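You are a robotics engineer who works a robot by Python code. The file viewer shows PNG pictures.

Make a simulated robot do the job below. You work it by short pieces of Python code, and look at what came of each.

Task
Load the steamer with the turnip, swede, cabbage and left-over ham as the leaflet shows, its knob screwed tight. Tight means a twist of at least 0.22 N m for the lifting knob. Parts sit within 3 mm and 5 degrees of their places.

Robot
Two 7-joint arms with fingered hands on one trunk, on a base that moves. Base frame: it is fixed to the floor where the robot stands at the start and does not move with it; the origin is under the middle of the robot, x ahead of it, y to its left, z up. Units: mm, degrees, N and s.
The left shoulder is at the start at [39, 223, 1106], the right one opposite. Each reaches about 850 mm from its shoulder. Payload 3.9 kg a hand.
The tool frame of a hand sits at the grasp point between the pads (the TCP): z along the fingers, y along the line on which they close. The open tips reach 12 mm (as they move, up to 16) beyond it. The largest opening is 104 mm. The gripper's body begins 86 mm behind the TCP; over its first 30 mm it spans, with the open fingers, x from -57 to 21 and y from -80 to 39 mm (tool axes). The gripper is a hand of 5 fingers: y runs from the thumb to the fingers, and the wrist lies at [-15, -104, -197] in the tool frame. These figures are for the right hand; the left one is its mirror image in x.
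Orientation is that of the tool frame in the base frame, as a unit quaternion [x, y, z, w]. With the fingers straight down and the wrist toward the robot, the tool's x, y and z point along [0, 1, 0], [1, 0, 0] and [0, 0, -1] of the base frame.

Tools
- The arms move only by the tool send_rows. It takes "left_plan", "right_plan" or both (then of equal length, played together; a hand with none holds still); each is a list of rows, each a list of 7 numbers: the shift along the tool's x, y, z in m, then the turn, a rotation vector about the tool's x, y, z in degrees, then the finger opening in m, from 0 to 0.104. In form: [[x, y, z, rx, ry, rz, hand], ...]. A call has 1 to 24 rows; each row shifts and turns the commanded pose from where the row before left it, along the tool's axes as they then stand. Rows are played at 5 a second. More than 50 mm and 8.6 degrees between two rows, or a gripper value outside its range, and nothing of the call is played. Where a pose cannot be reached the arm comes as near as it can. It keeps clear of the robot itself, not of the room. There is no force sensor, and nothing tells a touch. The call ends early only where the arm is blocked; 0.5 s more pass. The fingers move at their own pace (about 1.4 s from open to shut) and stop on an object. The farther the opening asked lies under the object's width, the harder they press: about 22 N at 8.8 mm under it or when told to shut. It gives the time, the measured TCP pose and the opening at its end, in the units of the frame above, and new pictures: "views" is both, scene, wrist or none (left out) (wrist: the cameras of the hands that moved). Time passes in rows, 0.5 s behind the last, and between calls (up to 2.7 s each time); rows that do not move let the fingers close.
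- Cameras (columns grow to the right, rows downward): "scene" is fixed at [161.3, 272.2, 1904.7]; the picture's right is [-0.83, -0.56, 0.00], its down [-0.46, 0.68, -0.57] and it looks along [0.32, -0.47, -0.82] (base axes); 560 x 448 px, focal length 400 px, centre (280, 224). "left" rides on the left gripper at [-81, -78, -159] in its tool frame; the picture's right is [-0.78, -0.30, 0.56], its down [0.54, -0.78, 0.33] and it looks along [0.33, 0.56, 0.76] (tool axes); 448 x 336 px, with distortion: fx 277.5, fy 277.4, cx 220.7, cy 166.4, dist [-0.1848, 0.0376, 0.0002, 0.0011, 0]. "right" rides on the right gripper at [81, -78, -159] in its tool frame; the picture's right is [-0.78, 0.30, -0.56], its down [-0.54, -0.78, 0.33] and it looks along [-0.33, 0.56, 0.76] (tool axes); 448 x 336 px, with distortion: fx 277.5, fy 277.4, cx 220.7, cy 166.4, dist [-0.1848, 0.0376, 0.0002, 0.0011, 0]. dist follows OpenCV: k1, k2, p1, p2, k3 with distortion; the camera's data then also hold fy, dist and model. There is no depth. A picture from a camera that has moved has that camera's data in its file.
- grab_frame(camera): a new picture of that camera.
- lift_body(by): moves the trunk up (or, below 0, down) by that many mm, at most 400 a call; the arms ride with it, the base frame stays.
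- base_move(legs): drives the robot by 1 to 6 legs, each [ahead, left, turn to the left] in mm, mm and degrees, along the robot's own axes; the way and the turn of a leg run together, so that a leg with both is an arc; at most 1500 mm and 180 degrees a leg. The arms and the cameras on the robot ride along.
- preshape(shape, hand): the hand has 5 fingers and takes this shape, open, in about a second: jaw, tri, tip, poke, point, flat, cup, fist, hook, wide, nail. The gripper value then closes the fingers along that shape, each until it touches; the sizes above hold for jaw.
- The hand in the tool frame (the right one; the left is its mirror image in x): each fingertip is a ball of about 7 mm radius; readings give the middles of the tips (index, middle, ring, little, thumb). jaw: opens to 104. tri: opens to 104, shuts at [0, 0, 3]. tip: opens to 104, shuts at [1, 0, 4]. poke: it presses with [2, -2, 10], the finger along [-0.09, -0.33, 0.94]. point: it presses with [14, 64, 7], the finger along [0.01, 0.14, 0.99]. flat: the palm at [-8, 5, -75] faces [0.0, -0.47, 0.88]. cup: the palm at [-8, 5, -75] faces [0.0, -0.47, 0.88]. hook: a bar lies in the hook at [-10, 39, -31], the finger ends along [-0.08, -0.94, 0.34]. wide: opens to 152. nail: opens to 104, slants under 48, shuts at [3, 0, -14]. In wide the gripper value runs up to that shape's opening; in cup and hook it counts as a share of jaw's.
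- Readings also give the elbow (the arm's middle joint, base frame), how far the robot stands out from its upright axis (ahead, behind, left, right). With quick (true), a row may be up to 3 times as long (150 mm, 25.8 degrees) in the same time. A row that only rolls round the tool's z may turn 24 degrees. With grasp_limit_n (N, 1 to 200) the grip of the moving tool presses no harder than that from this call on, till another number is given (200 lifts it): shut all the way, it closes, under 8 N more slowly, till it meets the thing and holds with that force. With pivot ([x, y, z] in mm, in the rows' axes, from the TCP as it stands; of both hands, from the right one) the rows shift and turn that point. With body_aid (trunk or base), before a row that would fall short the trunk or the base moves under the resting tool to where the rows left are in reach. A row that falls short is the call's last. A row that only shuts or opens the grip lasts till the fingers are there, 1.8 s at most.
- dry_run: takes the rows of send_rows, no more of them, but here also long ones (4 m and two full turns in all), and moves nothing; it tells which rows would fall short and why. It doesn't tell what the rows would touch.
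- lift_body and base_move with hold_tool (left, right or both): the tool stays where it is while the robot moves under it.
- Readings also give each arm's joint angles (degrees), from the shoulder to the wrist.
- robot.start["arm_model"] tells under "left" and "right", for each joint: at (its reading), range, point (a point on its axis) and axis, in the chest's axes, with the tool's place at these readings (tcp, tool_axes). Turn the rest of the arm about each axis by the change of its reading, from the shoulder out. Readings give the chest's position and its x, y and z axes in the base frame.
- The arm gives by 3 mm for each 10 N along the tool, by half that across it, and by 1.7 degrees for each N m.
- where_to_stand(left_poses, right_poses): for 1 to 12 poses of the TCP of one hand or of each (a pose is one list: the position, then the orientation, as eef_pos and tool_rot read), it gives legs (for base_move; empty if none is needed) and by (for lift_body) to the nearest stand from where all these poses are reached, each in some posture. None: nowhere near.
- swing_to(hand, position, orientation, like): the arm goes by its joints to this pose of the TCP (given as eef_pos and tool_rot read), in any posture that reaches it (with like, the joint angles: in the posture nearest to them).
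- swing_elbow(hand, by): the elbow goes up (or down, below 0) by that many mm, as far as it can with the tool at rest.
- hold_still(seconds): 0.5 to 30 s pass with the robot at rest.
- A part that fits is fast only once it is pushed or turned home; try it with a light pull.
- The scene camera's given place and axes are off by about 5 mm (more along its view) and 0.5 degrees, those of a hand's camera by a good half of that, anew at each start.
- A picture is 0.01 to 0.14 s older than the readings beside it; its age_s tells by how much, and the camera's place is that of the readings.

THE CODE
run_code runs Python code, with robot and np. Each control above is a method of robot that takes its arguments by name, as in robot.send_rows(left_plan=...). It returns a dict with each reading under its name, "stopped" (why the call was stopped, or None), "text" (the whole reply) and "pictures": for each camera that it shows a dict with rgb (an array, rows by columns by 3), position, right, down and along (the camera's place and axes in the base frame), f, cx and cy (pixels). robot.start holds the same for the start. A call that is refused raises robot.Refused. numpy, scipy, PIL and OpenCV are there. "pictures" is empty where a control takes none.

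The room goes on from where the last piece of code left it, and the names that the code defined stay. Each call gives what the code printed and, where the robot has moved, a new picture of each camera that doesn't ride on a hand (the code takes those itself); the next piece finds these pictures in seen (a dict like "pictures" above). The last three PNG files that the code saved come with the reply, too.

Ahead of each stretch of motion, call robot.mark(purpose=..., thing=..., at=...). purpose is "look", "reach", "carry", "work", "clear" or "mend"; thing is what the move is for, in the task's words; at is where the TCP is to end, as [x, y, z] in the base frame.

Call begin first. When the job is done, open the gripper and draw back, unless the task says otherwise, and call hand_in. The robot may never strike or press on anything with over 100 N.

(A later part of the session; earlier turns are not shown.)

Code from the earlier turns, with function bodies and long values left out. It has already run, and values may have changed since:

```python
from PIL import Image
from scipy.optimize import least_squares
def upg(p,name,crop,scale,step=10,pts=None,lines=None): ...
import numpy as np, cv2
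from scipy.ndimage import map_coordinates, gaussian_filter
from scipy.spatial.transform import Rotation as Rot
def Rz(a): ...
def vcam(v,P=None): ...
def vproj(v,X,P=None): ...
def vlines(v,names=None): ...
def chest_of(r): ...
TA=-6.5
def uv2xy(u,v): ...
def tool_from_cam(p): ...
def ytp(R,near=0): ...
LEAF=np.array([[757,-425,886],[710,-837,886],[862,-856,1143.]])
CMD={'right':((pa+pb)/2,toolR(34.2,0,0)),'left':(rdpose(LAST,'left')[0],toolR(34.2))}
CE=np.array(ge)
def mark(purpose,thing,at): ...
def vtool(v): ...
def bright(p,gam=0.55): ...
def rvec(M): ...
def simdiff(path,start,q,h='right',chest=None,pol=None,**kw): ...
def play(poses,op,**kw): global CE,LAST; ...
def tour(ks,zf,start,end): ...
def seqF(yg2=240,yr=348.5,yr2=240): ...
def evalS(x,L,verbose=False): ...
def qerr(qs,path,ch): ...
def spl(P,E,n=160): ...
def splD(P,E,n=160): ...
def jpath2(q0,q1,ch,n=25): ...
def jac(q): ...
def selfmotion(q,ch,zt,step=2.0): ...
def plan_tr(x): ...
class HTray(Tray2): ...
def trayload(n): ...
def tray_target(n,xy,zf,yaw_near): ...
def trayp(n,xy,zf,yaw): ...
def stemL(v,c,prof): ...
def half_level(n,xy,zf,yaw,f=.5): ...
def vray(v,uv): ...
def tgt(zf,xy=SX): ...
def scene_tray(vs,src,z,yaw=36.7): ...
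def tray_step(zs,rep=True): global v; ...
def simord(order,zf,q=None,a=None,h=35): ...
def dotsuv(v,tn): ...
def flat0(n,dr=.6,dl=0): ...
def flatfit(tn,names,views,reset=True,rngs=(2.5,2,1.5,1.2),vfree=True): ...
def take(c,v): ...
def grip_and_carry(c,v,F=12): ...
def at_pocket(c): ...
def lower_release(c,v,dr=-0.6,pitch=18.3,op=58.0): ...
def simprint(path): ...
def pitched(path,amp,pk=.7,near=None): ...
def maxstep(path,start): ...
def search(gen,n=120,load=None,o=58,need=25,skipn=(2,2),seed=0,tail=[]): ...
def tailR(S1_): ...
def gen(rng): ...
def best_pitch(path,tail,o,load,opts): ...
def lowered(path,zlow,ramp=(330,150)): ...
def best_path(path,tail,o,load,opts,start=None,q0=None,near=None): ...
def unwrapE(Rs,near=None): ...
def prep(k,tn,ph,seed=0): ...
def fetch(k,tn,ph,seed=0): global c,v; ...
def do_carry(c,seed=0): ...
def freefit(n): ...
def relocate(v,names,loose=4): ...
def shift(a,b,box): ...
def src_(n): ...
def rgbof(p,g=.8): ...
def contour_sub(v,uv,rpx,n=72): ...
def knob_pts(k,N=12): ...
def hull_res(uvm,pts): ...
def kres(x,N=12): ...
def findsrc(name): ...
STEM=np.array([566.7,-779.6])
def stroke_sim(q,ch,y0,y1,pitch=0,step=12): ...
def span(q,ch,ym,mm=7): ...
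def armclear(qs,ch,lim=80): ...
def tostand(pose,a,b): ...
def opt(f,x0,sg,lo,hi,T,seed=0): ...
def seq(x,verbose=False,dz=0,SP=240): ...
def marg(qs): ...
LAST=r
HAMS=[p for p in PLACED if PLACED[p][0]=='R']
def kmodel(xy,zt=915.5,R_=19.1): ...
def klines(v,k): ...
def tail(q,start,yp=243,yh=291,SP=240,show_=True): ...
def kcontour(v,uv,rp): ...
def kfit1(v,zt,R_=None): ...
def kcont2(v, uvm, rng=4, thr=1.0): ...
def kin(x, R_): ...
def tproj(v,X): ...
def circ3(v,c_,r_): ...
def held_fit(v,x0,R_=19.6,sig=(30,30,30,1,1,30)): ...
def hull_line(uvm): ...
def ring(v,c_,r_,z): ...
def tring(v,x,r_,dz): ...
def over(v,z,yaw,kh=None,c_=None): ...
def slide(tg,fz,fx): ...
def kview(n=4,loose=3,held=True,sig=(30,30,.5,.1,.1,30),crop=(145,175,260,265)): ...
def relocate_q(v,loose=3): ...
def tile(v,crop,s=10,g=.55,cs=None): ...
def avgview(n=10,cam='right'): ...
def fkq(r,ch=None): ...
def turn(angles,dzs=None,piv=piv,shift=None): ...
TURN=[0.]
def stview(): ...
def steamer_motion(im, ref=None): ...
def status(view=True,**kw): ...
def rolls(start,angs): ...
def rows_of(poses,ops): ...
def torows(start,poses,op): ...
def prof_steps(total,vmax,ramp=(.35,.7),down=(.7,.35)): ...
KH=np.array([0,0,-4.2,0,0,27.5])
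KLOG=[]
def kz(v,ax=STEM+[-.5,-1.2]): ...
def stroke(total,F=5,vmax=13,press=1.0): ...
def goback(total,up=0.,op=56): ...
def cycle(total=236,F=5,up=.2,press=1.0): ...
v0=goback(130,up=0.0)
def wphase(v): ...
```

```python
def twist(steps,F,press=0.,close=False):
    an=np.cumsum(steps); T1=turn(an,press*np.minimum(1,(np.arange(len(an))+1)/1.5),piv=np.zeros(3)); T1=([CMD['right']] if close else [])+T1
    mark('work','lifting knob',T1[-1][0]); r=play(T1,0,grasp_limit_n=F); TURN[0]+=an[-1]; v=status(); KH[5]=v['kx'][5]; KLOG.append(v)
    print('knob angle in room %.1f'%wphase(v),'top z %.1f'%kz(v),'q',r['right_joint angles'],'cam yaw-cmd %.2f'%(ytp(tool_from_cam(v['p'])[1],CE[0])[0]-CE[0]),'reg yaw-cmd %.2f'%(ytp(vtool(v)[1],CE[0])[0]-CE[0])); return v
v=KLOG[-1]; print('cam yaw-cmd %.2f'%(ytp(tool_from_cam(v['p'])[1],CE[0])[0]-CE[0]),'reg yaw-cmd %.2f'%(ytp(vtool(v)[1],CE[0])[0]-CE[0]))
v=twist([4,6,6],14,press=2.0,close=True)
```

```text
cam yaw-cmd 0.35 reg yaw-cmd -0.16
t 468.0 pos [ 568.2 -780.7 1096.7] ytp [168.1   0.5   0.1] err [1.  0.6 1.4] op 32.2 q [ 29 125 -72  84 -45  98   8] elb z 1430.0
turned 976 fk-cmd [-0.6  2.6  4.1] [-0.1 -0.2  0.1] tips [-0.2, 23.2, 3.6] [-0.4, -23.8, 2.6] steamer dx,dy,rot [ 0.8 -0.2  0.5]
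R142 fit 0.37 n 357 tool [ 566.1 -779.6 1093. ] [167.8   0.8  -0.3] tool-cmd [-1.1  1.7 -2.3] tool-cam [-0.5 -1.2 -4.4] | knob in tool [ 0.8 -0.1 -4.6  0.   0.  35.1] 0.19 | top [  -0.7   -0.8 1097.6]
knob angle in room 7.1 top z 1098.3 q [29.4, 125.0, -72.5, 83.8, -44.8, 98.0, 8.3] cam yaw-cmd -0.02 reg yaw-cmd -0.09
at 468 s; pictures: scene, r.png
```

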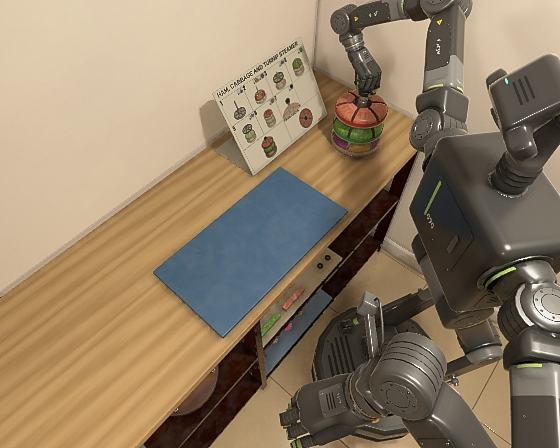

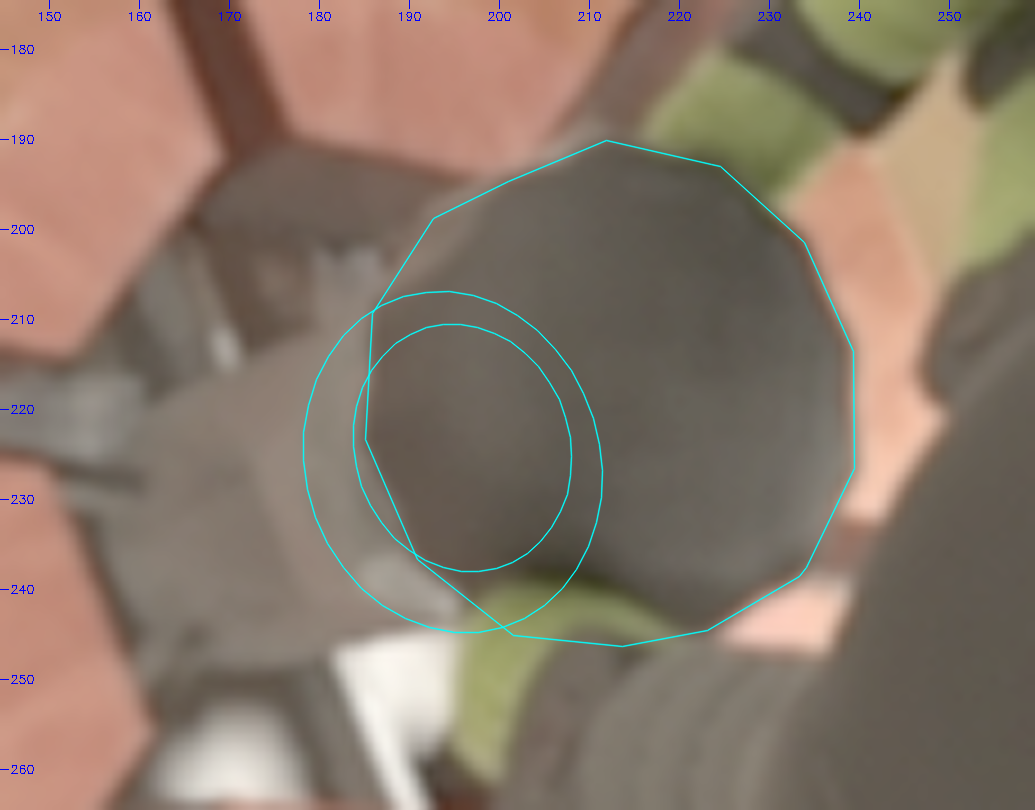

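```python
v=twist([5,7,7,5],14)
```

```text
t 469.2 pos [ 568.5 -779.6 1097.3] ytp [144.    0.6   0.1] err [1.3 1.7 2. ] op 32.2 q [ 31 126 -78  79 -32  95  22] elb z 1424.0
turned 1000 fk-cmd [0.1 3.5 3.4] [-0.1 -0.4  0.1] tips [-0.9, 22.1, 3.8] [-0.5, -25.1, 2.9] steamer dx,dy,rot [ 0.8 -0.2  0.6]
R143 fit 0.36 n 292 tool [ 567.  -778.8 1092.3] [145.    0.3  -0.6] tool-cmd [-0.2  2.5 -3. ] tool-cam [-0.  -0.9 -3.1] | knob in tool [ 1.1 -0.2 -4.6 -0.  -0.  33.8] 0.19 | top [  -0.2   -0.3 1097. ]
knob angle in room 1.2 top z 1098.2 q [30.9, 125.6, -78.5, 79.2, -31.6, 95.3, 21.9] cam yaw-cmd -0.09 reg yaw-cmd 1.12
at 469 s; pictures: scene, r.png
```

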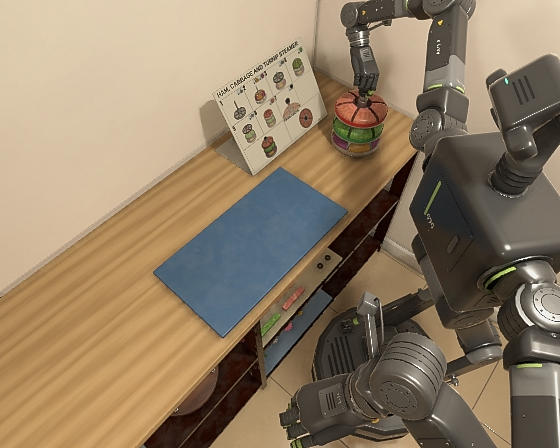

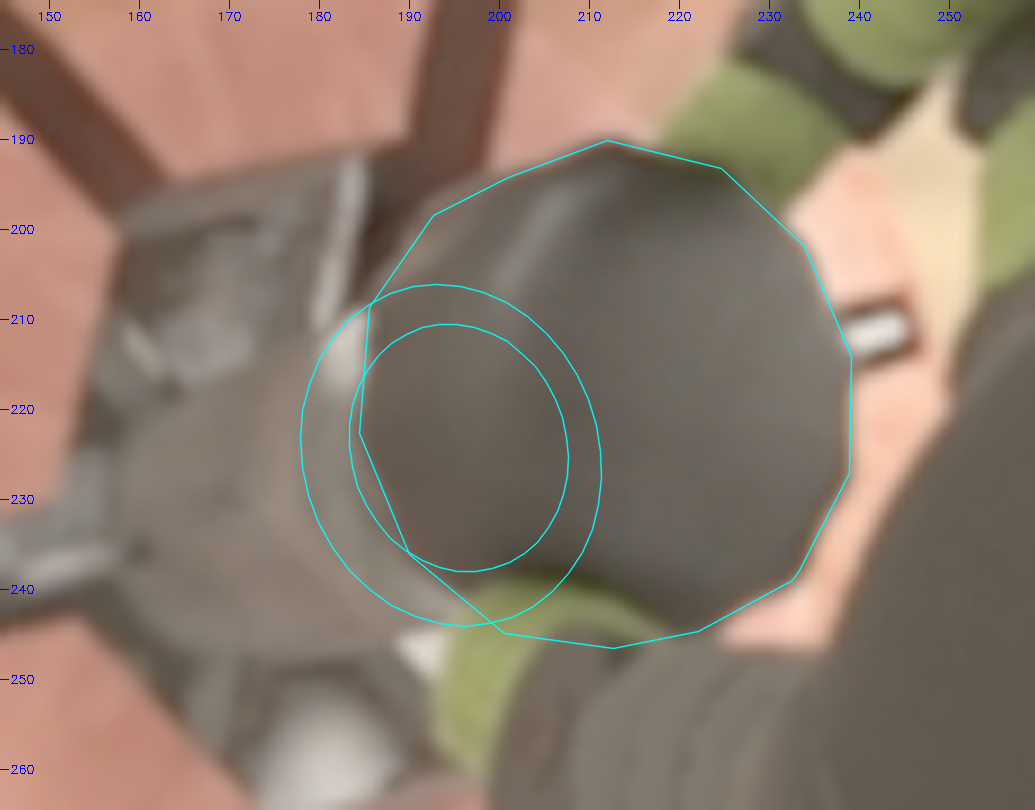

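```python
def twist(steps,F,press=0.,close=False,piv=np.zeros(3),shift=np.zeros(3)):
    an=np.cumsum(steps); f_=np.minimum(1,(np.arange(len(an))+1)/1.5); T1=turn(an,press*f_,piv=piv,shift=f_[:,None]*shift); T1=([CMD['right']] if close else [])+T1
    qs=simdiff(T1,CMD['right'],LAST['right_joint angles']); assert qerr(qs,T1,chest_of(LAST))<1
    ph0=KH[5]; mark('work','lifting knob',T1[-1][0]); r=play(T1,0,grasp_limit_n=F); TURN[0]+=an[-1]; v=status(); KH[5]=v['kx'][5]; KLOG.append(v)
    print('lag %.1f'%((KH[5]-ph0+8)%30-8),'knob angle in room %.1f'%wphase(v),'top z %.1f'%kz(v),'q',r['right_joint angles'],'cam yaw-cmd %.2f'%(ytp(tool_from_cam(v['p'])[1],CE[0])[0]-CE[0])); return v
v=twist([5,8]+[8.5]*8+[7,4],6.5,press=-.6,piv=np.array([.8,-.2,0]),shift=np.array([0,.8,0]))
```

```text
t 471.9 pos [ 570.7 -783.  1095.9] ytp [51.6 -0.2 -0.5] err [ 3.1 -1.4  0. ] op 33.9 q [ 35 144 -99  98   8  52  71] elb z 1476.9
turned 1092 fk-cmd [0.3 1.  2.2] [ 0.  -0.2 -0.4] tips [0.3, 22.8, 3.9] [-0.5, -25.1, 2.9] steamer dx,dy,rot [ 0.2 -0.1  0.1]
R144 fit 0.34 n 401 tool [ 567.9 -780.6 1093.8] [52.  -0.1 -0.7] tool-cmd [ 0.2  1.1 -2.1] tool-cam [-1.3  0.6 -2.6] | knob in tool [ 1.2 -0.8 -4.8  0.   0.  35.4] 0.18 | top [  -0.3   -0.9 1098.5]
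lag 1.6 knob angle in room 2.6 top z 1098.8 q [35.1, 143.6, -98.8, 97.6, 8.4, 51.8, 70.8] cam yaw-cmd -0.44
at 472 s; pictures: scene, r.png
```

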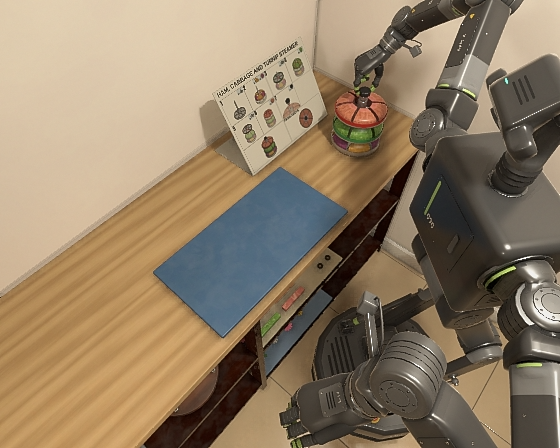

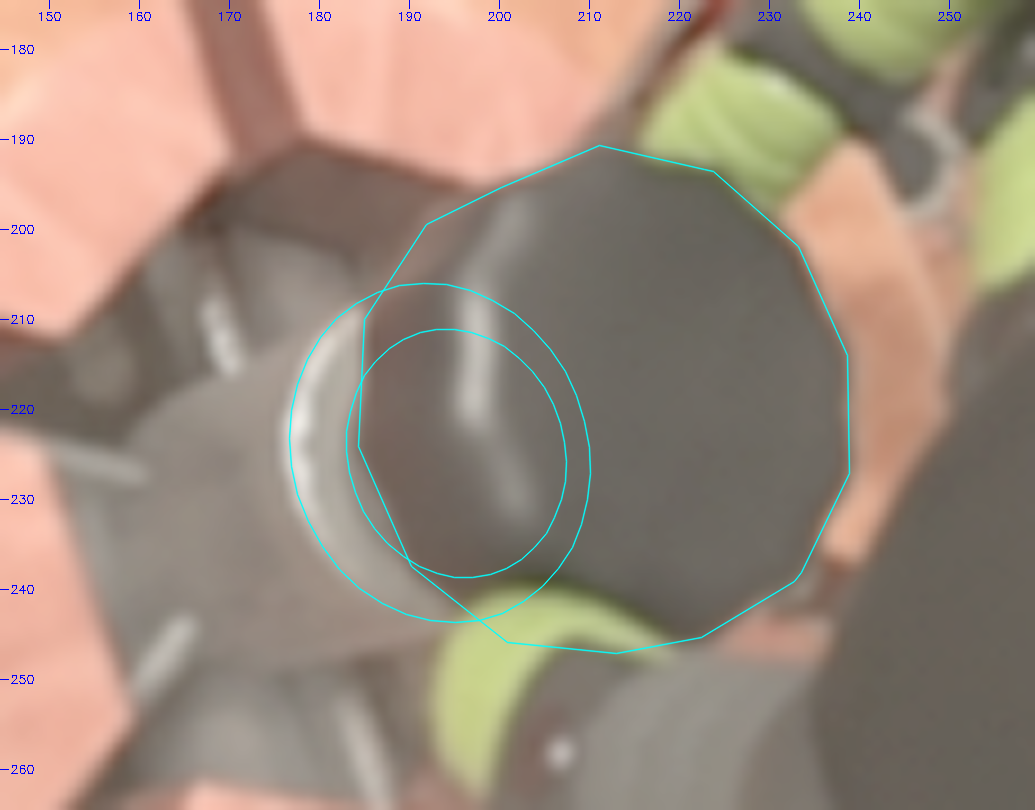

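```python
def goback(total,up=0.,op=56,shift=(0,0)):
    p0,R0_=CMD['right']; s1=(p0+R0_@[shift[0],shift[1],-up],R0_@Rot.from_euler('z',-6,degrees=True).as_matrix())
    back=[CMD['right'],s1]+rolls(s1,-prof_steps(total-6,20,ramp=(.65,)))
    qs=simdiff(back,CMD['right'],LAST['right_joint angles']); e=qerr(qs,back,chest_of(LAST)); assert e<1
    mark('work','lifting knob',back[-1][0]); r=play(back,op); v=status(); print('top z %.1f'%kz(v),'knob angle in room %.1f'%wphase(v)); KLOG.append(v); KH[5]=v['kx'][5]; return v
def stroke(total,F=6.5,vmax=13,press=1.0,close=True):
    p0,R0_=CMD['right']; s1=(p0+R0_@[0,0,press],R0_@Rot.from_euler('z',5,degrees=True).as_matrix())
    fw=([CMD['right']] if close else [])+[s1]+rolls(s1,prof_steps(total-5,vmax,ramp=(.7,),down=(.55,)))
    qs=simdiff(fw,CMD['right'],LAST['right_joint angles']); e=qerr(qs,fw,chest_of(LAST)); assert e<1 and len(fw)<=24
    ph0=KH[5]; mark('work','lifting knob',fw[-1][0]); r=play(fw,0,grasp_limit_n=F); TURN[0]+=total
    v=status(); KH[5]=v['kx'][5]; v['lag']=(KH[5]-ph0+8)%30-8; print('>>> lag %.1f'%v['lag'],'top z %.1f'%kz(v),'knob angle in room %.1f'%wphase(v)); KLOG.append(v); return v
print(CMD['right'][0]); d=CMD['right'][1].T@(np.r_[567.1,-781.5,0]-CMD['right'][0]); print(d[:2])
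v0=goback(238,up=.6,shift=d[:2]); v1=stroke(107,press=.6)
```

```text
[ 567.6 -781.6 1095.9]
[-3.7 -6.9]
t 476.3 pos [ 567.1 -788.2 1094.9] ytp [290.3  -0.2   0.4] err [ 0.8  1.1 -1.5] op 55.1 q [  41  146  -79  127 -109   60  -65] elb z 1475.5
turned 1092 fk-cmd [0.4 3.7 3.3] [ 0.  -0.1  0.4] tips [0.0, 34.5, 4.4] [-0.2, -35.9, 3.1] steamer dx,dy,rot [ 0.2 -0.   0.1]
R145 fit 0.36 n 341 tool [ 565.5 -787.3 1093.8] [289.9  -0.    0.3] tool-cmd [-0.7  2.  -2.6] tool-cam [ 0.8  1.  -1.9] | knob in tool [ 2.8 -5.7 -4.2 -0.   0.  38.2] 0.14 | top [  -0.4   -1.4 1098. ]
top z 1098.2 knob angle in room 1.9
t 480.1 pos [ 566.  -790.4 1097.1] ytp [183.1   0.5  -0.1] err [-0.3 -1.1  1.3] op 27.6 q [ 29 126 -71  87 -53  98  -2] elb z 1431.1
turned 1199 fk-cmd [-1.2 -0.7  3.7] [0.  0.  0.2] tips [0.0, 19.4, 5.2] [1.9, -26.1, 3.0] steamer dx,dy,rot [ 0.6 -0.2  0.4]
R146 fit 0.41 n 307 tool [ 563.4 -789.5 1093.8] [182.9   1.   -0.5] tool-cmd [-2.9 -0.2 -2. ] tool-cam [-1.8 -0.6 -3.7] | knob in tool [-3.4  1.7 -3.  -0.   0.  37.6] 0.47 | top [  -5.1   -6.7 1096.9]
>>> lag -0.6 top z 1096.2 knob angle in room 19.5
at 480 s; pictures: scene, r.png
```

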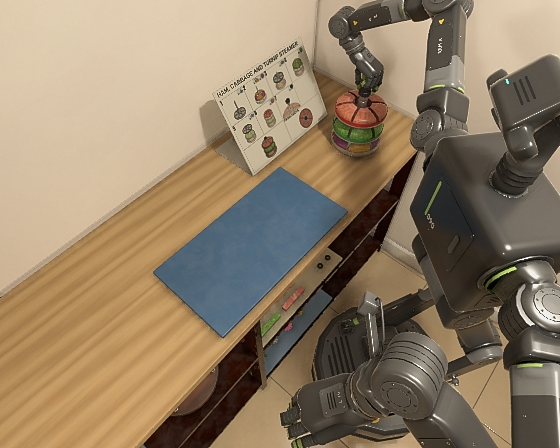

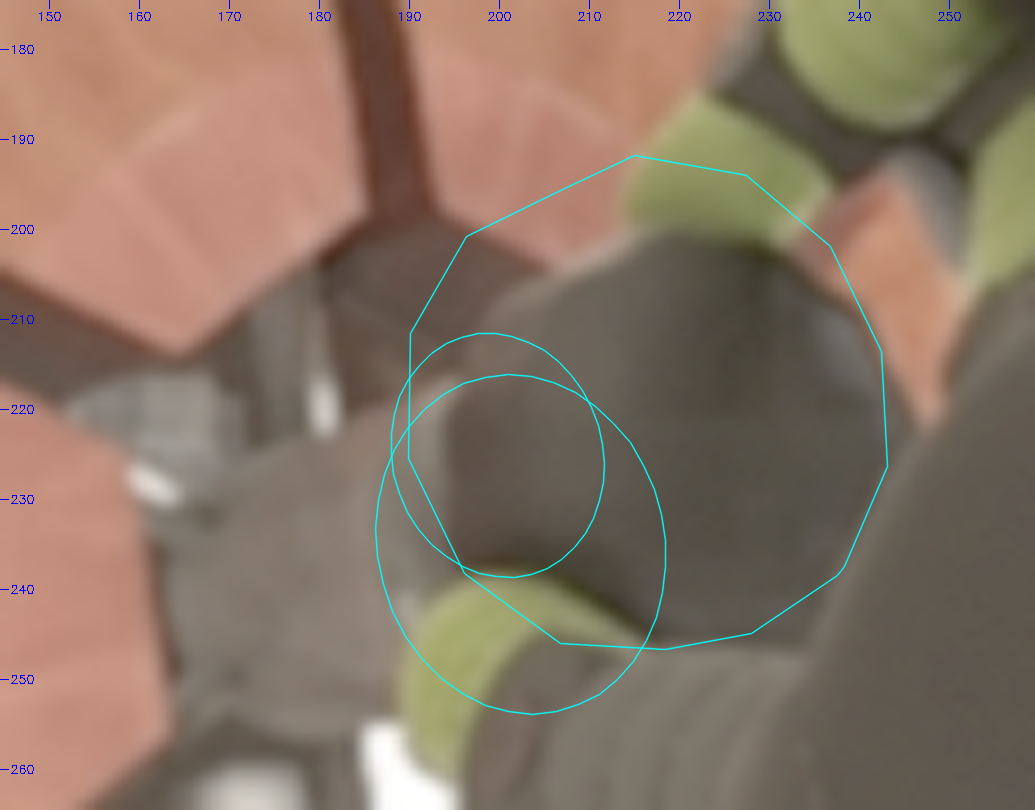

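```python
p0,R0_=CMD['right']; AX=np.array([567.1,-781.4]); tg=np.r_[AX,p0[2]+.4]; print(p0,tg)
mark('mend','lifting knob',tg); r=play([CMD['right'],(p0*.45+tg*.55,R0_),(tg,R0_)],56); KH[:3]=[0,0,-3.6]
def kview_best():
    v=status(); bs=min((held_fit(v,np.r_[v['kx'][:5],ph],sig=(30,30,.5,.1,.1,30)) for ph in (20,30,40)),key=lambda o:o[2]); v['kx']=bs[0]; KH[5]=bs[0][5]; KLOG.append(v); print(bs[0].round(1),round(bs[2],2),'top z %.1f'%kz(v),'knob angle in room %.1f'%wphase(v)); return v
v=kview_best()
upg(bright(v['p'],.7),'r2.png',(60,130,300,336),4.5,step=20,lines=vlines(v,['R']+HAMS))
```

```text
[ 566.3 -789.3 1095.8] [ 567.1 -781.4 1096.2]
t 482.1 pos [ 568.5 -780.7 1095.7] ytp [183.1   0.7  -0.1] err [ 1.4  0.7 -0.5] op 55.8 q [ 29 126 -70  88 -53  98   0] elb z 1429.4
turned 1199 fk-cmd [0.3 2.6 2.1] [ 0.1 -0.   0.2] tips [-0.6, 35.1, 4.1] [0.6, -36.3, 3.3] steamer dx,dy,rot [ 0.5 -0.2  0.3]
R147 fit 0.37 n 329 tool [ 565.7 -780.8 1093.2] [182.7   1.   -0.2] tool-cmd [-1.4  0.6 -3.1] tool-cam [-0.4 -0.8 -2.4] | knob in tool [-0.2  0.2 -3.6 -0.   0.  39.6] 0.18 | top [  -1.3   -1.  1096.8]
[-0.2  0.2 -3.6 -0.   0.   9.6] 0.19 top z 1097.7 knob angle in room 17.7
at 482 s; pictures: scene, r.png, r2.png
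```

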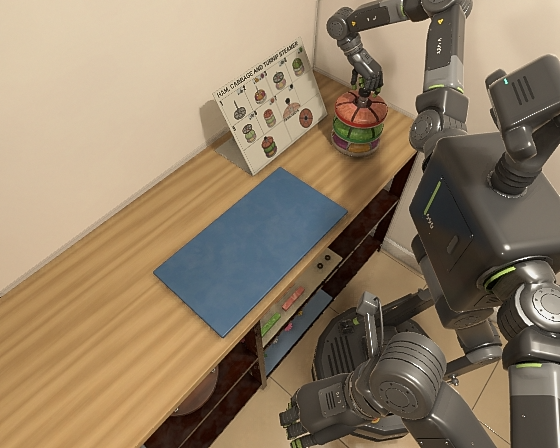

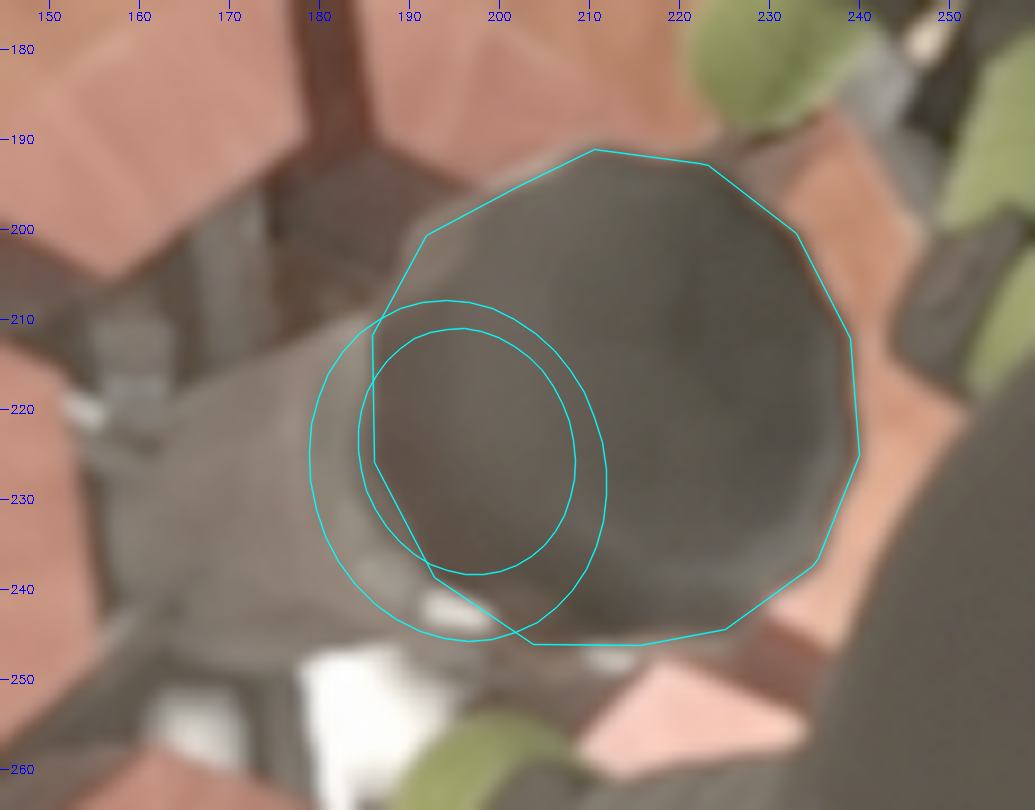

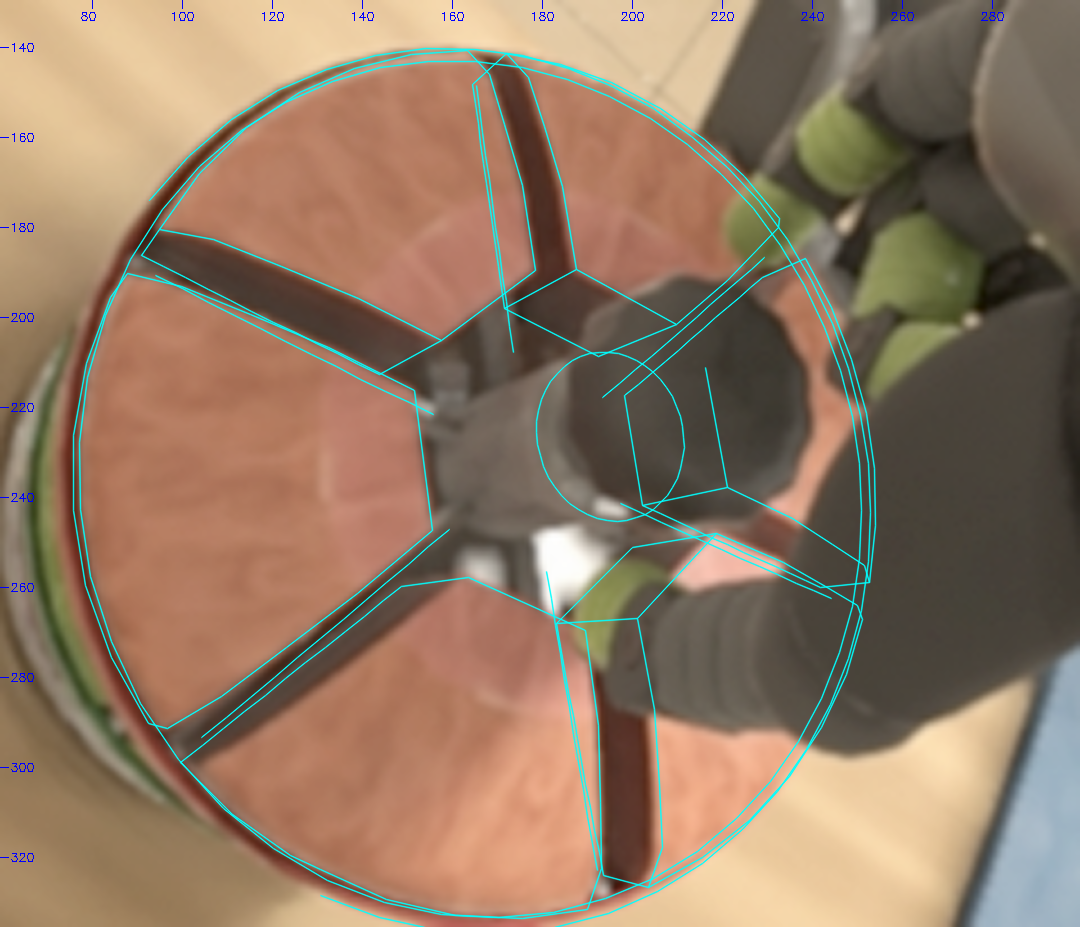

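```python
KH[5]=39.6; v1=stroke(135,press=.8)
```

```text
t 485.9 pos [ 569.9 -782.2 1096.4] ytp [47.8 -0.5 -0.8] err [ 2.8 -0.8  1. ] op 34.7 q [ 36 144 -99  99   8  49  74] elb z 1476.9
turned 1334 fk-cmd [-0.3 -0.1  2.6] [ 0.3 -0.2 -0.2] tips [-0.3, 23.1, 4.3] [-0.1, -25.0, 3.0] steamer dx,dy,rot [ 0.2 -0.1  0.1]
R148 fit 0.35 n 396 tool [ 566.5 -780.4 1093.3] [49.2 -0.2 -0.9] tool-cmd [-0.6  1.  -2.2] tool-cam [-2.3  2.3 -1.2] | knob in tool [-0.3  0.1 -4.  -0.   0.  44.7] 0.12 | top [   0.1   -1.  1097.3]
>>> lag 5.1 top z 1098.1 knob angle in room 26.1
at 486 s; pictures: scene, r.png
```

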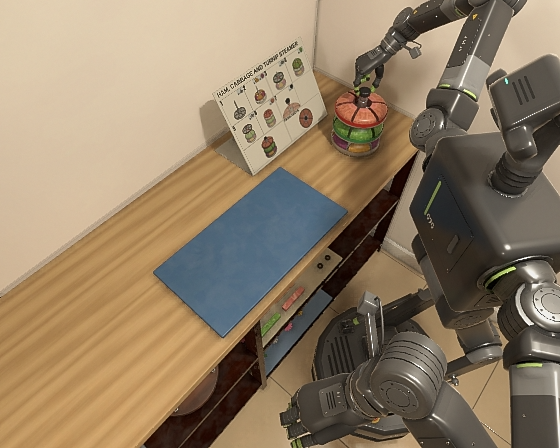

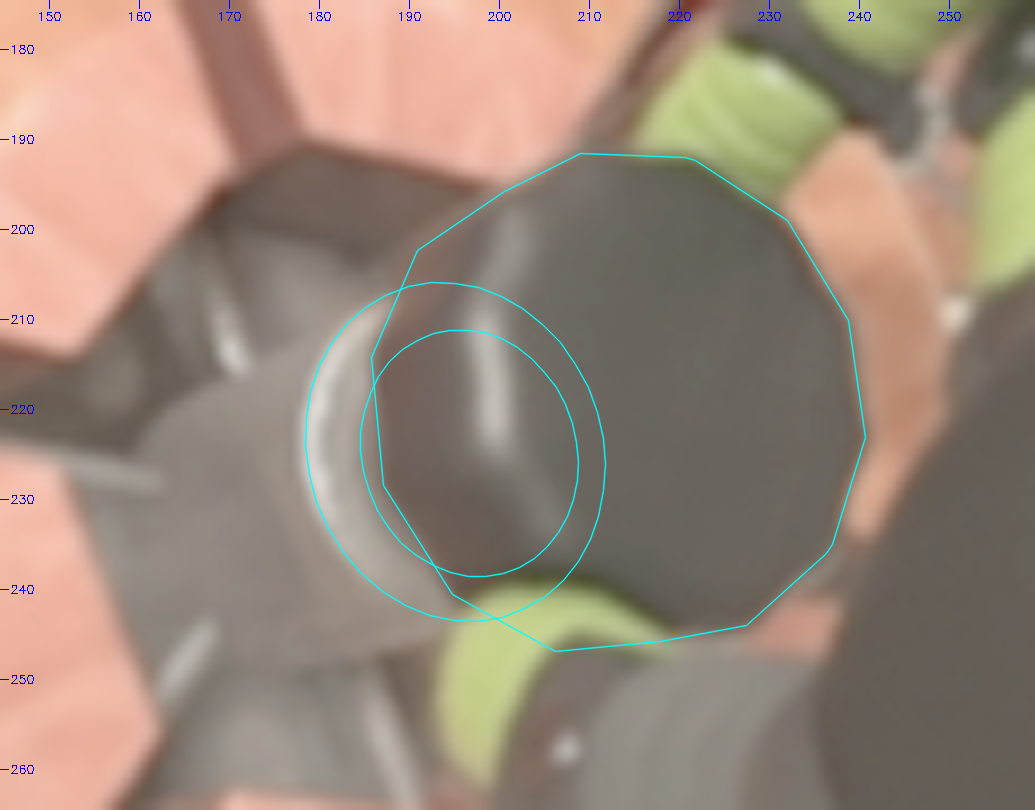

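```python
v0=goback(242,up=.1); print(CMD['right'][0]); 
if np.abs(v0['kx'][:2]).max()<2.6: v1=stroke(107,press=.5)
```

```text
t 490.5 pos [ 567.3 -779.8 1096.5] ytp [290.1  -0.1   0.1] err [0.2 1.6 1. ] op 55.9 q [  41  145  -78  128 -110   62  -63] elb z 1471.7
turned 1334 fk-cmd [-1.   2.3  2. ] [-0.3 -0.2  0.4] tips [0.1, 34.8, 3.8] [-0.9, -35.5, 3.6] steamer dx,dy,rot [ 0.2 -0.   0.1]
R149 fit 0.34 n 353 tool [ 566.  -779.6 1093.1] [290.2  -0.    0.1] tool-cmd [-1.1  1.8 -2.4] tool-cam [-0.4  1.2 -3. ] | knob in tool [-0.9  1.9 -3.2 -0.   0.  40.9] 0.20 | top [  -0.9   -2.  1096.3]
top z 1097.6 knob angle in room 29.0
[ 567.1 -781.4 1095.5]
t 494.3 pos [ 568.2 -781.1 1094.3] ytp [182.8   0.2   0.1] err [ 1.1  0.3 -0.7] op 34.0 q [ 30 125 -70  89 -54  98   1] elb z 1428.6
turned 1441 fk-cmd [-0.9  2.4  1.6] [-0.2 -0.1 -0.2] tips [-0.4, 24.0, 3.4] [0.7, -23.8, 3.1] steamer dx,dy,rot [ 0.5 -0.2  0.3]
R150 fit 0.43 n 312 tool [ 566.1 -780.6 1092.3] [182.9   1.    0.1] tool-cmd [-1.   0.8 -2.7] tool-cam [-0.9 -1.2 -2.6] | knob in tool [ 0.3  0.3 -4.4  0.  -0.  41.3] 0.19 | top [  -0.9   -1.4 1096.7]
>>> lag 0.5 top z 1097.0 knob angle in room 15.7
at 494 s; pictures: scene, r.png
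```

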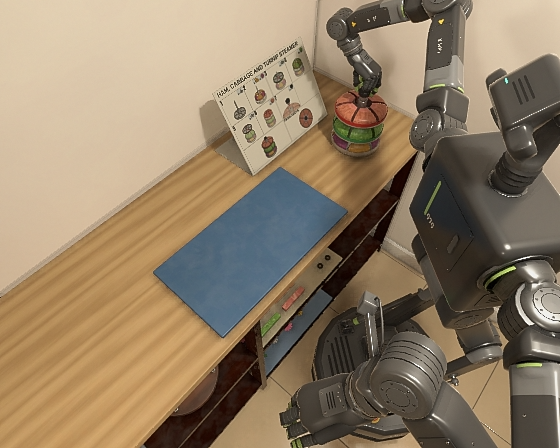

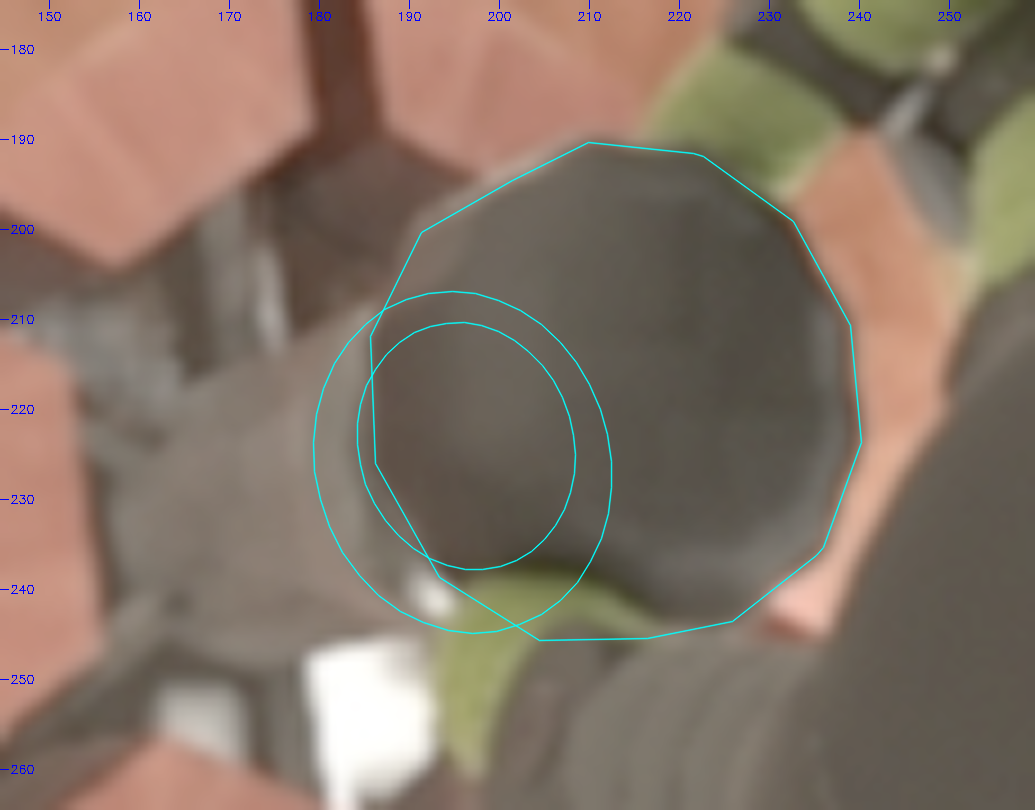

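```python
v1=stroke(135,press=.4,close=False)
```

```text
t 497.2 pos [ 568.  -781.1 1094.2] ytp [47.9 -0.2 -0.3] err [ 0.9  0.3 -0.4] op 33.0 q [ 37 145 -99 100   7  49  75] elb z 1477.9
turned 1576 fk-cmd [-0.9  2.3  2.2] [-0. -0.  0.] tips [1.3, 22.4, 3.9] [-3.3, -25.0, 2.8] steamer dx,dy,rot [ 0.2  0.2 -0.3]
R151 fit 0.31 n 399 tool [ 566.1 -779.  1092.9] [48.6 -0.1 -0.5] tool-cmd [-1.   2.4 -1.8] tool-cam [-2.9  1.3 -2.8] | knob in tool [-1.5 -0.8 -4.1  0.  -0.  52. ] 0.16 | top [  -0.1   -1.1 1097. ]
>>> lag 10.7 top z 1097.6 knob angle in room 19.4
at 497 s; pictures: scene, r.png
```

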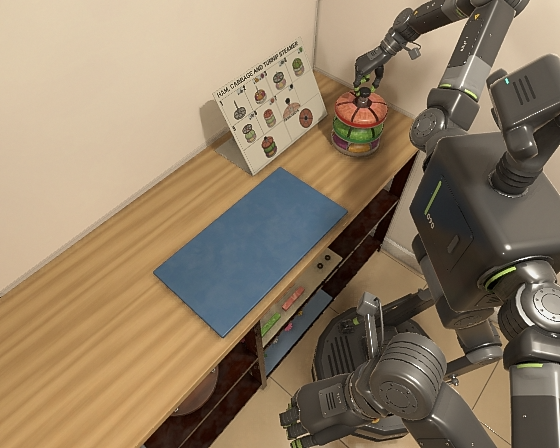

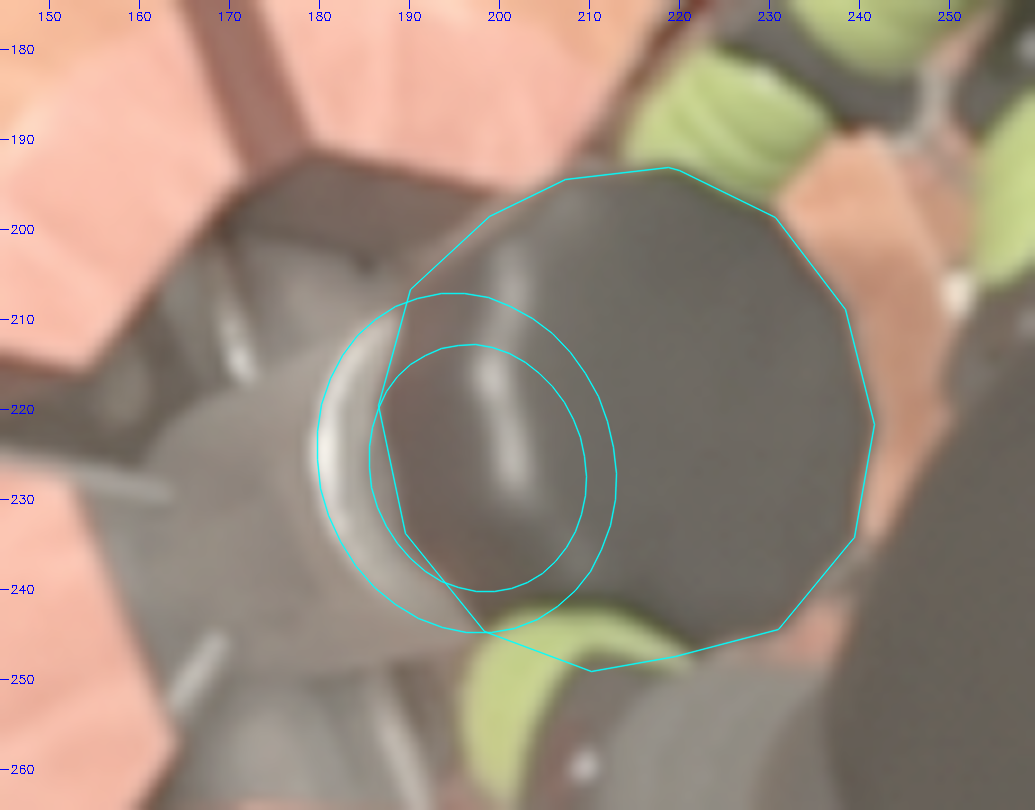

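```python
def table_rot(v,ia,ib,dbg=False):
    # rigid motion of the hand camera between two pictures, from the table's grain; returns the turn about the vertical (deg) and shift
    R_,o_=vcam(v)[:2]; T=vtool(v); U,V=np.meshgrid(np.arange(445,930,2.),np.arange(-945,-440,2.)); X=np.c_[np.array(uv2xy(U.ravel(),V.ravel())).T if False else (np.c_[U.ravel(),V.ravel(),0*U.ravel()]@Rz(TA).T)[:,:2],np.full(U.size,882.2)]
    Xc=(X-o_)@R_.T; X=X[(Xc[:,2]>50)&(np.hypot(Xc[:,0],Xc[:,1])/Xc[:,2]<1.2)]; uv=vproj(v,X); k=(uv[:,0]>6)&(uv[:,0]<441)&(uv[:,1]>6)&(uv[:,1]<329); X,uv=X[k],uv[k]
    ok=np.ones(len(X),bool)
    for z in (900,960,1030,1055):
        Y=o_+(X-o_)*((z-o_[2])/(882.2-o_[2])); ok&=np.linalg.norm(Y[:,:2]-STEM,axis=1)>100
    m=np.zeros((336,448),np.uint8); cv2.fillPoly(m,[np.array([(205,170),(262,112),(310,105),(448,205),(448,336),(170,336)])],1); ok&=m[uv[:,1].astype(int),uv[:,0].astype(int)]==0
    # leaflet: replace table points hidden by it with points on its plane
    n_=np.cross(LEAF[0]-LEAF[1],LEAF[2]-LEAF[1]); t=((LEAF[1]-o_)@n_)/((X-o_)@n_); Y=o_+(X-o_)*t[:,None]; e1=(LEAF[0]-LEAF[1])/np.linalg.norm(LEAF[0]-LEAF[1]); on=(t>0)&(t<1)&((Y-LEAF[1])@e1>0); X=np.where(on[:,None],Y,X)[ok]
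    f=lambda I:(lambda g:gaussian_filter(g,.8)-gaussian_filter(g,3.5))(np.log(I.astype(float).mean(2)+10)); A,B=f(ia),f(ib); sm=lambda g,uv:map_coordinates(g,[uv[:,1],uv[:,0]],order=3); a0=sm(A,vproj(v,X))
    def res(x): return sm(B,vproj(v,(X-T[0]-x[:3])@Rot.from_rotvec(np.radians(x[3:])).as_matrix()+T[0]))-a0
    h=np.array([.2,.2,.2,.04,.04,.04]); o=least_squares(res,np.zeros(6),jac=lambda x:np.array([(res(x+d)-res(x-d))/(2*d.sum()) for d in np.diag(h)]).T,loss='soft_l1',f_scale=.004,x_scale=h,max_nfev=14)
    if dbg: im=ia.copy().astype(np.uint8); q=vproj(v,X[::7]).astype(int); im[q[:,1],q[:,0]]=(0,255,255); Image.fromarray(cv2.resize(im,None,fx=2,fy=2)).save('k.png')
    return o.x.round(2),len(X),round(float(np.std(o.fun)/np.std(a0)),2)
def avgf(n=8): return np.mean([robot.grab_frame(camera='right')['pictures']['right']['rgb'].astype(np.float32) for i in range(n)],0)
Ia=avgf(); Ia2=avgf(); print('null test',table_rot(v1,Ia,Ia2,True)); ra=LAST
mark('work','lifting knob',CMD['right'][0]); r=play([CMD['right']],56); Ib=avgf(); print('spring-back',table_rot(v1,Ia,Ib)); print(ra['right_joint angles'],r['right_joint angles'])
fa,fb=fkq(ra),fkq(r); print('fk',(fb[0]-fa[0]).round(1),np.degrees(rvec(fb[1]@fa[1].T)).round(2)); v=kview_best()
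```

```text
null test (array([ 0. , -0. ,  0.1, -0. ,  0. ,  0. ]), 14484, 0.03)
t 498.9 pos [ 567.8 -779.9 1093.6] ytp [48.2 -0.2 -0.3] err [ 0.7  1.5 -1. ] op 56.8 q [ 37 145 -99 100   6  48  75] elb z 1475.6
spring-back (array([-0.4,  0.4, -1. , -0. , -0. ,  0.2]), 14484, 0.11)
[36.9, 144.7, -98.8, 99.5, 6.6, 48.6, 74.9] [37.0, 144.7, -98.9, 99.6, 6.5, 48.5, 74.7]
fk [-0.5 -0.  -0.8] [-0.1 -0.1  0.1]
turned 1576 fk-cmd [-1.3  2.3  1.2] [-0.1 -0.   0.1] tips [0.0, 35.2, 3.3] [0.1, -36.1, 3.4] steamer dx,dy,rot [ 0.2  0.2 -0.2]
R152 fit 0.35 n 380 tool [ 565.9 -778.5 1091.7] [48.6 -0.1 -0.5] tool-cmd [-1.2  2.8 -3. ] tool-cam [-2.4  0.8 -1.9] | knob in tool [-2.3 -0.6 -4.6 -0.  -0.  51.2] 0.19 | top [   0.5   -1.  1096.3]
[-2.2 -0.7 -4.8 -0.  -0.  51.1] 0.19 top z 1097.7 knob angle in room 20.3
at 499 s; pictures: scene, k.png, r.png
```

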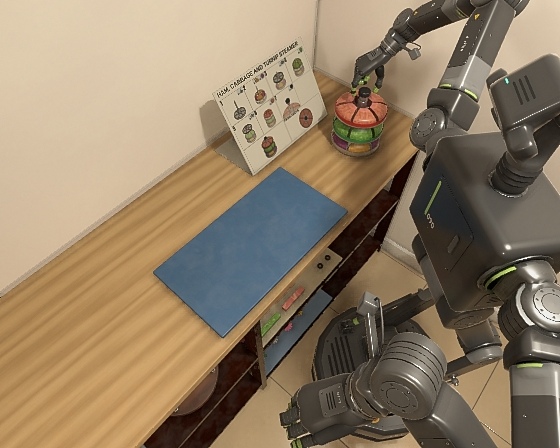

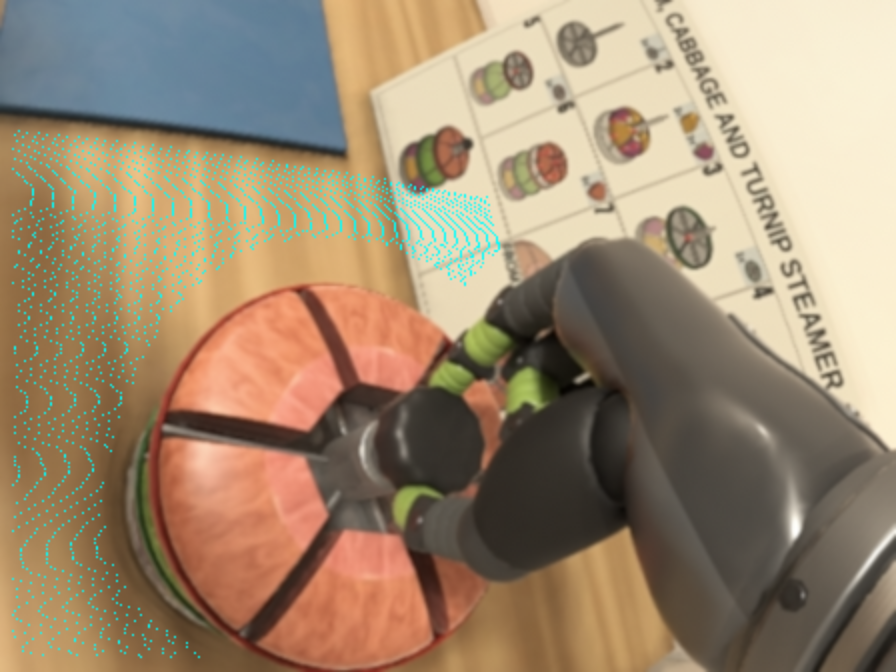

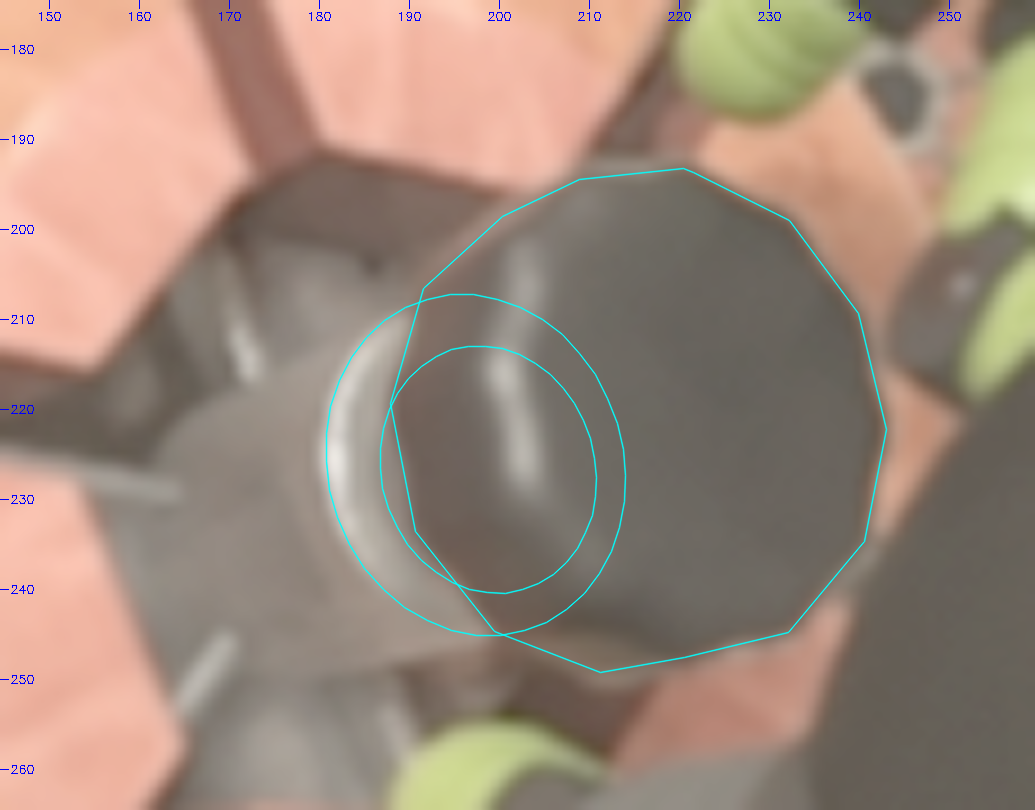

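```python
KH[:3]=[0,0,-4.2]; KH[5]=21.1
p0,R0_=CMD['right']; s1=(p0+[0,0,.8],R0_@Rot.from_euler('z',-6,degrees=True).as_matrix()); back=[s1]+rolls(s1,-prof_steps(114,20,ramp=(.65,)))
mark('work','lifting knob',back[-1][0]); r=play(back,56); v=kview_best(); SREF2=stview()
```

```text
t 501.0 pos [ 568.9 -781.  1095.7] ytp [168.2   0.6  -0.1] err [1.8 0.4 0.3] op 57.0 q [ 32 125 -73  84 -46  99   9] elb z 1420.9
turned 1576 fk-cmd [-1.3  1.4  2.2] [ 0.1 -0.2  0.3] tips [0.0, 35.2, 3.3] [0.1, -36.1, 3.4] steamer dx,dy,rot [ 0.5  0.  -0. ]
R153 fit 0.40 n 335 tool [ 565.6 -779.7 1091.8] [168.6   1.   -0.5] tool-cmd [-1.5  1.7 -3.6] tool-cam [-0.4  0.  -2.8] | knob in tool [ 0.6 -0.6 -4.   0.  -0.  20.6] 0.18 | top [  -0.6   -0.8 1095.8]
[ 0.5 -0.6 -4.   0.  -0.  20.7] 0.18 top z 1096.3 knob angle in room 20.7
at 501 s; pictures: scene, r.png
```

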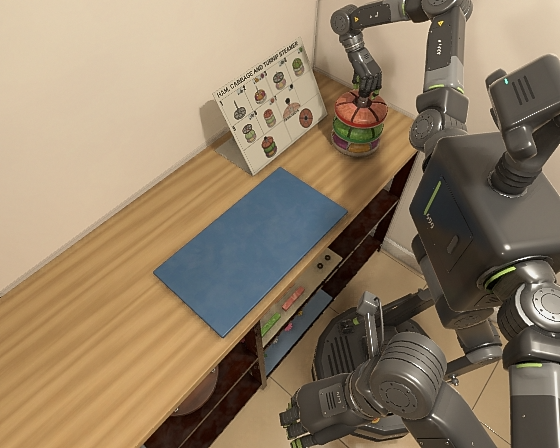

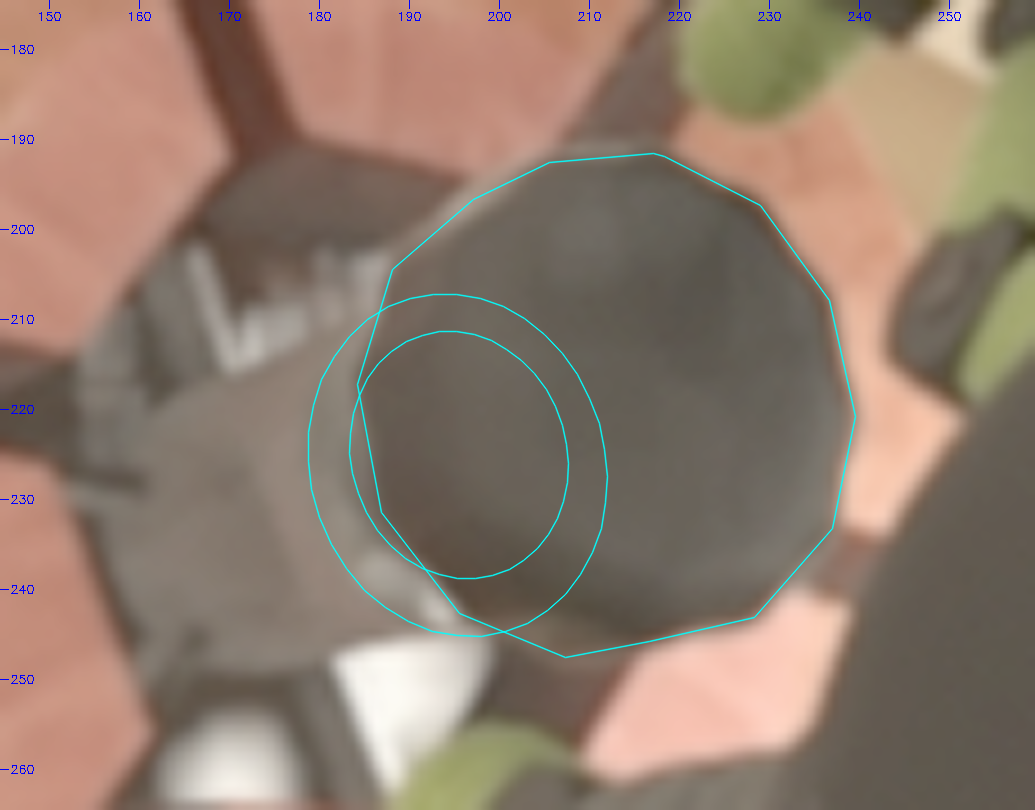

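```python
KH[:3]=[.5,-.5,-4.8]; v=twist([2,5,6,6,5],18,press=3.0,close=True); print(steamer_motion(stview(),SREF2))
```

```text
t 503.8 pos [ 566.7 -782.1 1093.7] ytp [144.4   0.4  -0.3] err [-0.4 -0.7  1.3] op 31.5 q [ 33 125 -79  79 -33  96  23] elb z 1420.9
turned 1600 fk-cmd [-1.5  1.   4.3] [-0.  -0.   0.4] tips [1.4, 20.8, 4.5] [-4.1, -24.5, 1.3] steamer dx,dy,rot [ 0.8  0.  -0.3]
R154 fit 0.34 n 286 tool [ 565.1 -779.6 1090.2] [145.9   0.3  -0.8] tool-cmd [-2.   1.7 -2.3] tool-cam [-2.1 -0.1 -3.6] | knob in tool [-0.6 -1.1 -5.  -0.   0.  31.4] 0.18 | top [  -0.2   -0.2 1095.1]
lag 10.7 knob angle in room 2.6 top z 1096.4 q [32.9, 125.0, -78.8, 78.8, -33.2, 96.4, 22.7] cam yaw-cmd 0.37
[ 0.1  0.  -0.3]
at 504 s; pictures: scene, r.png
```

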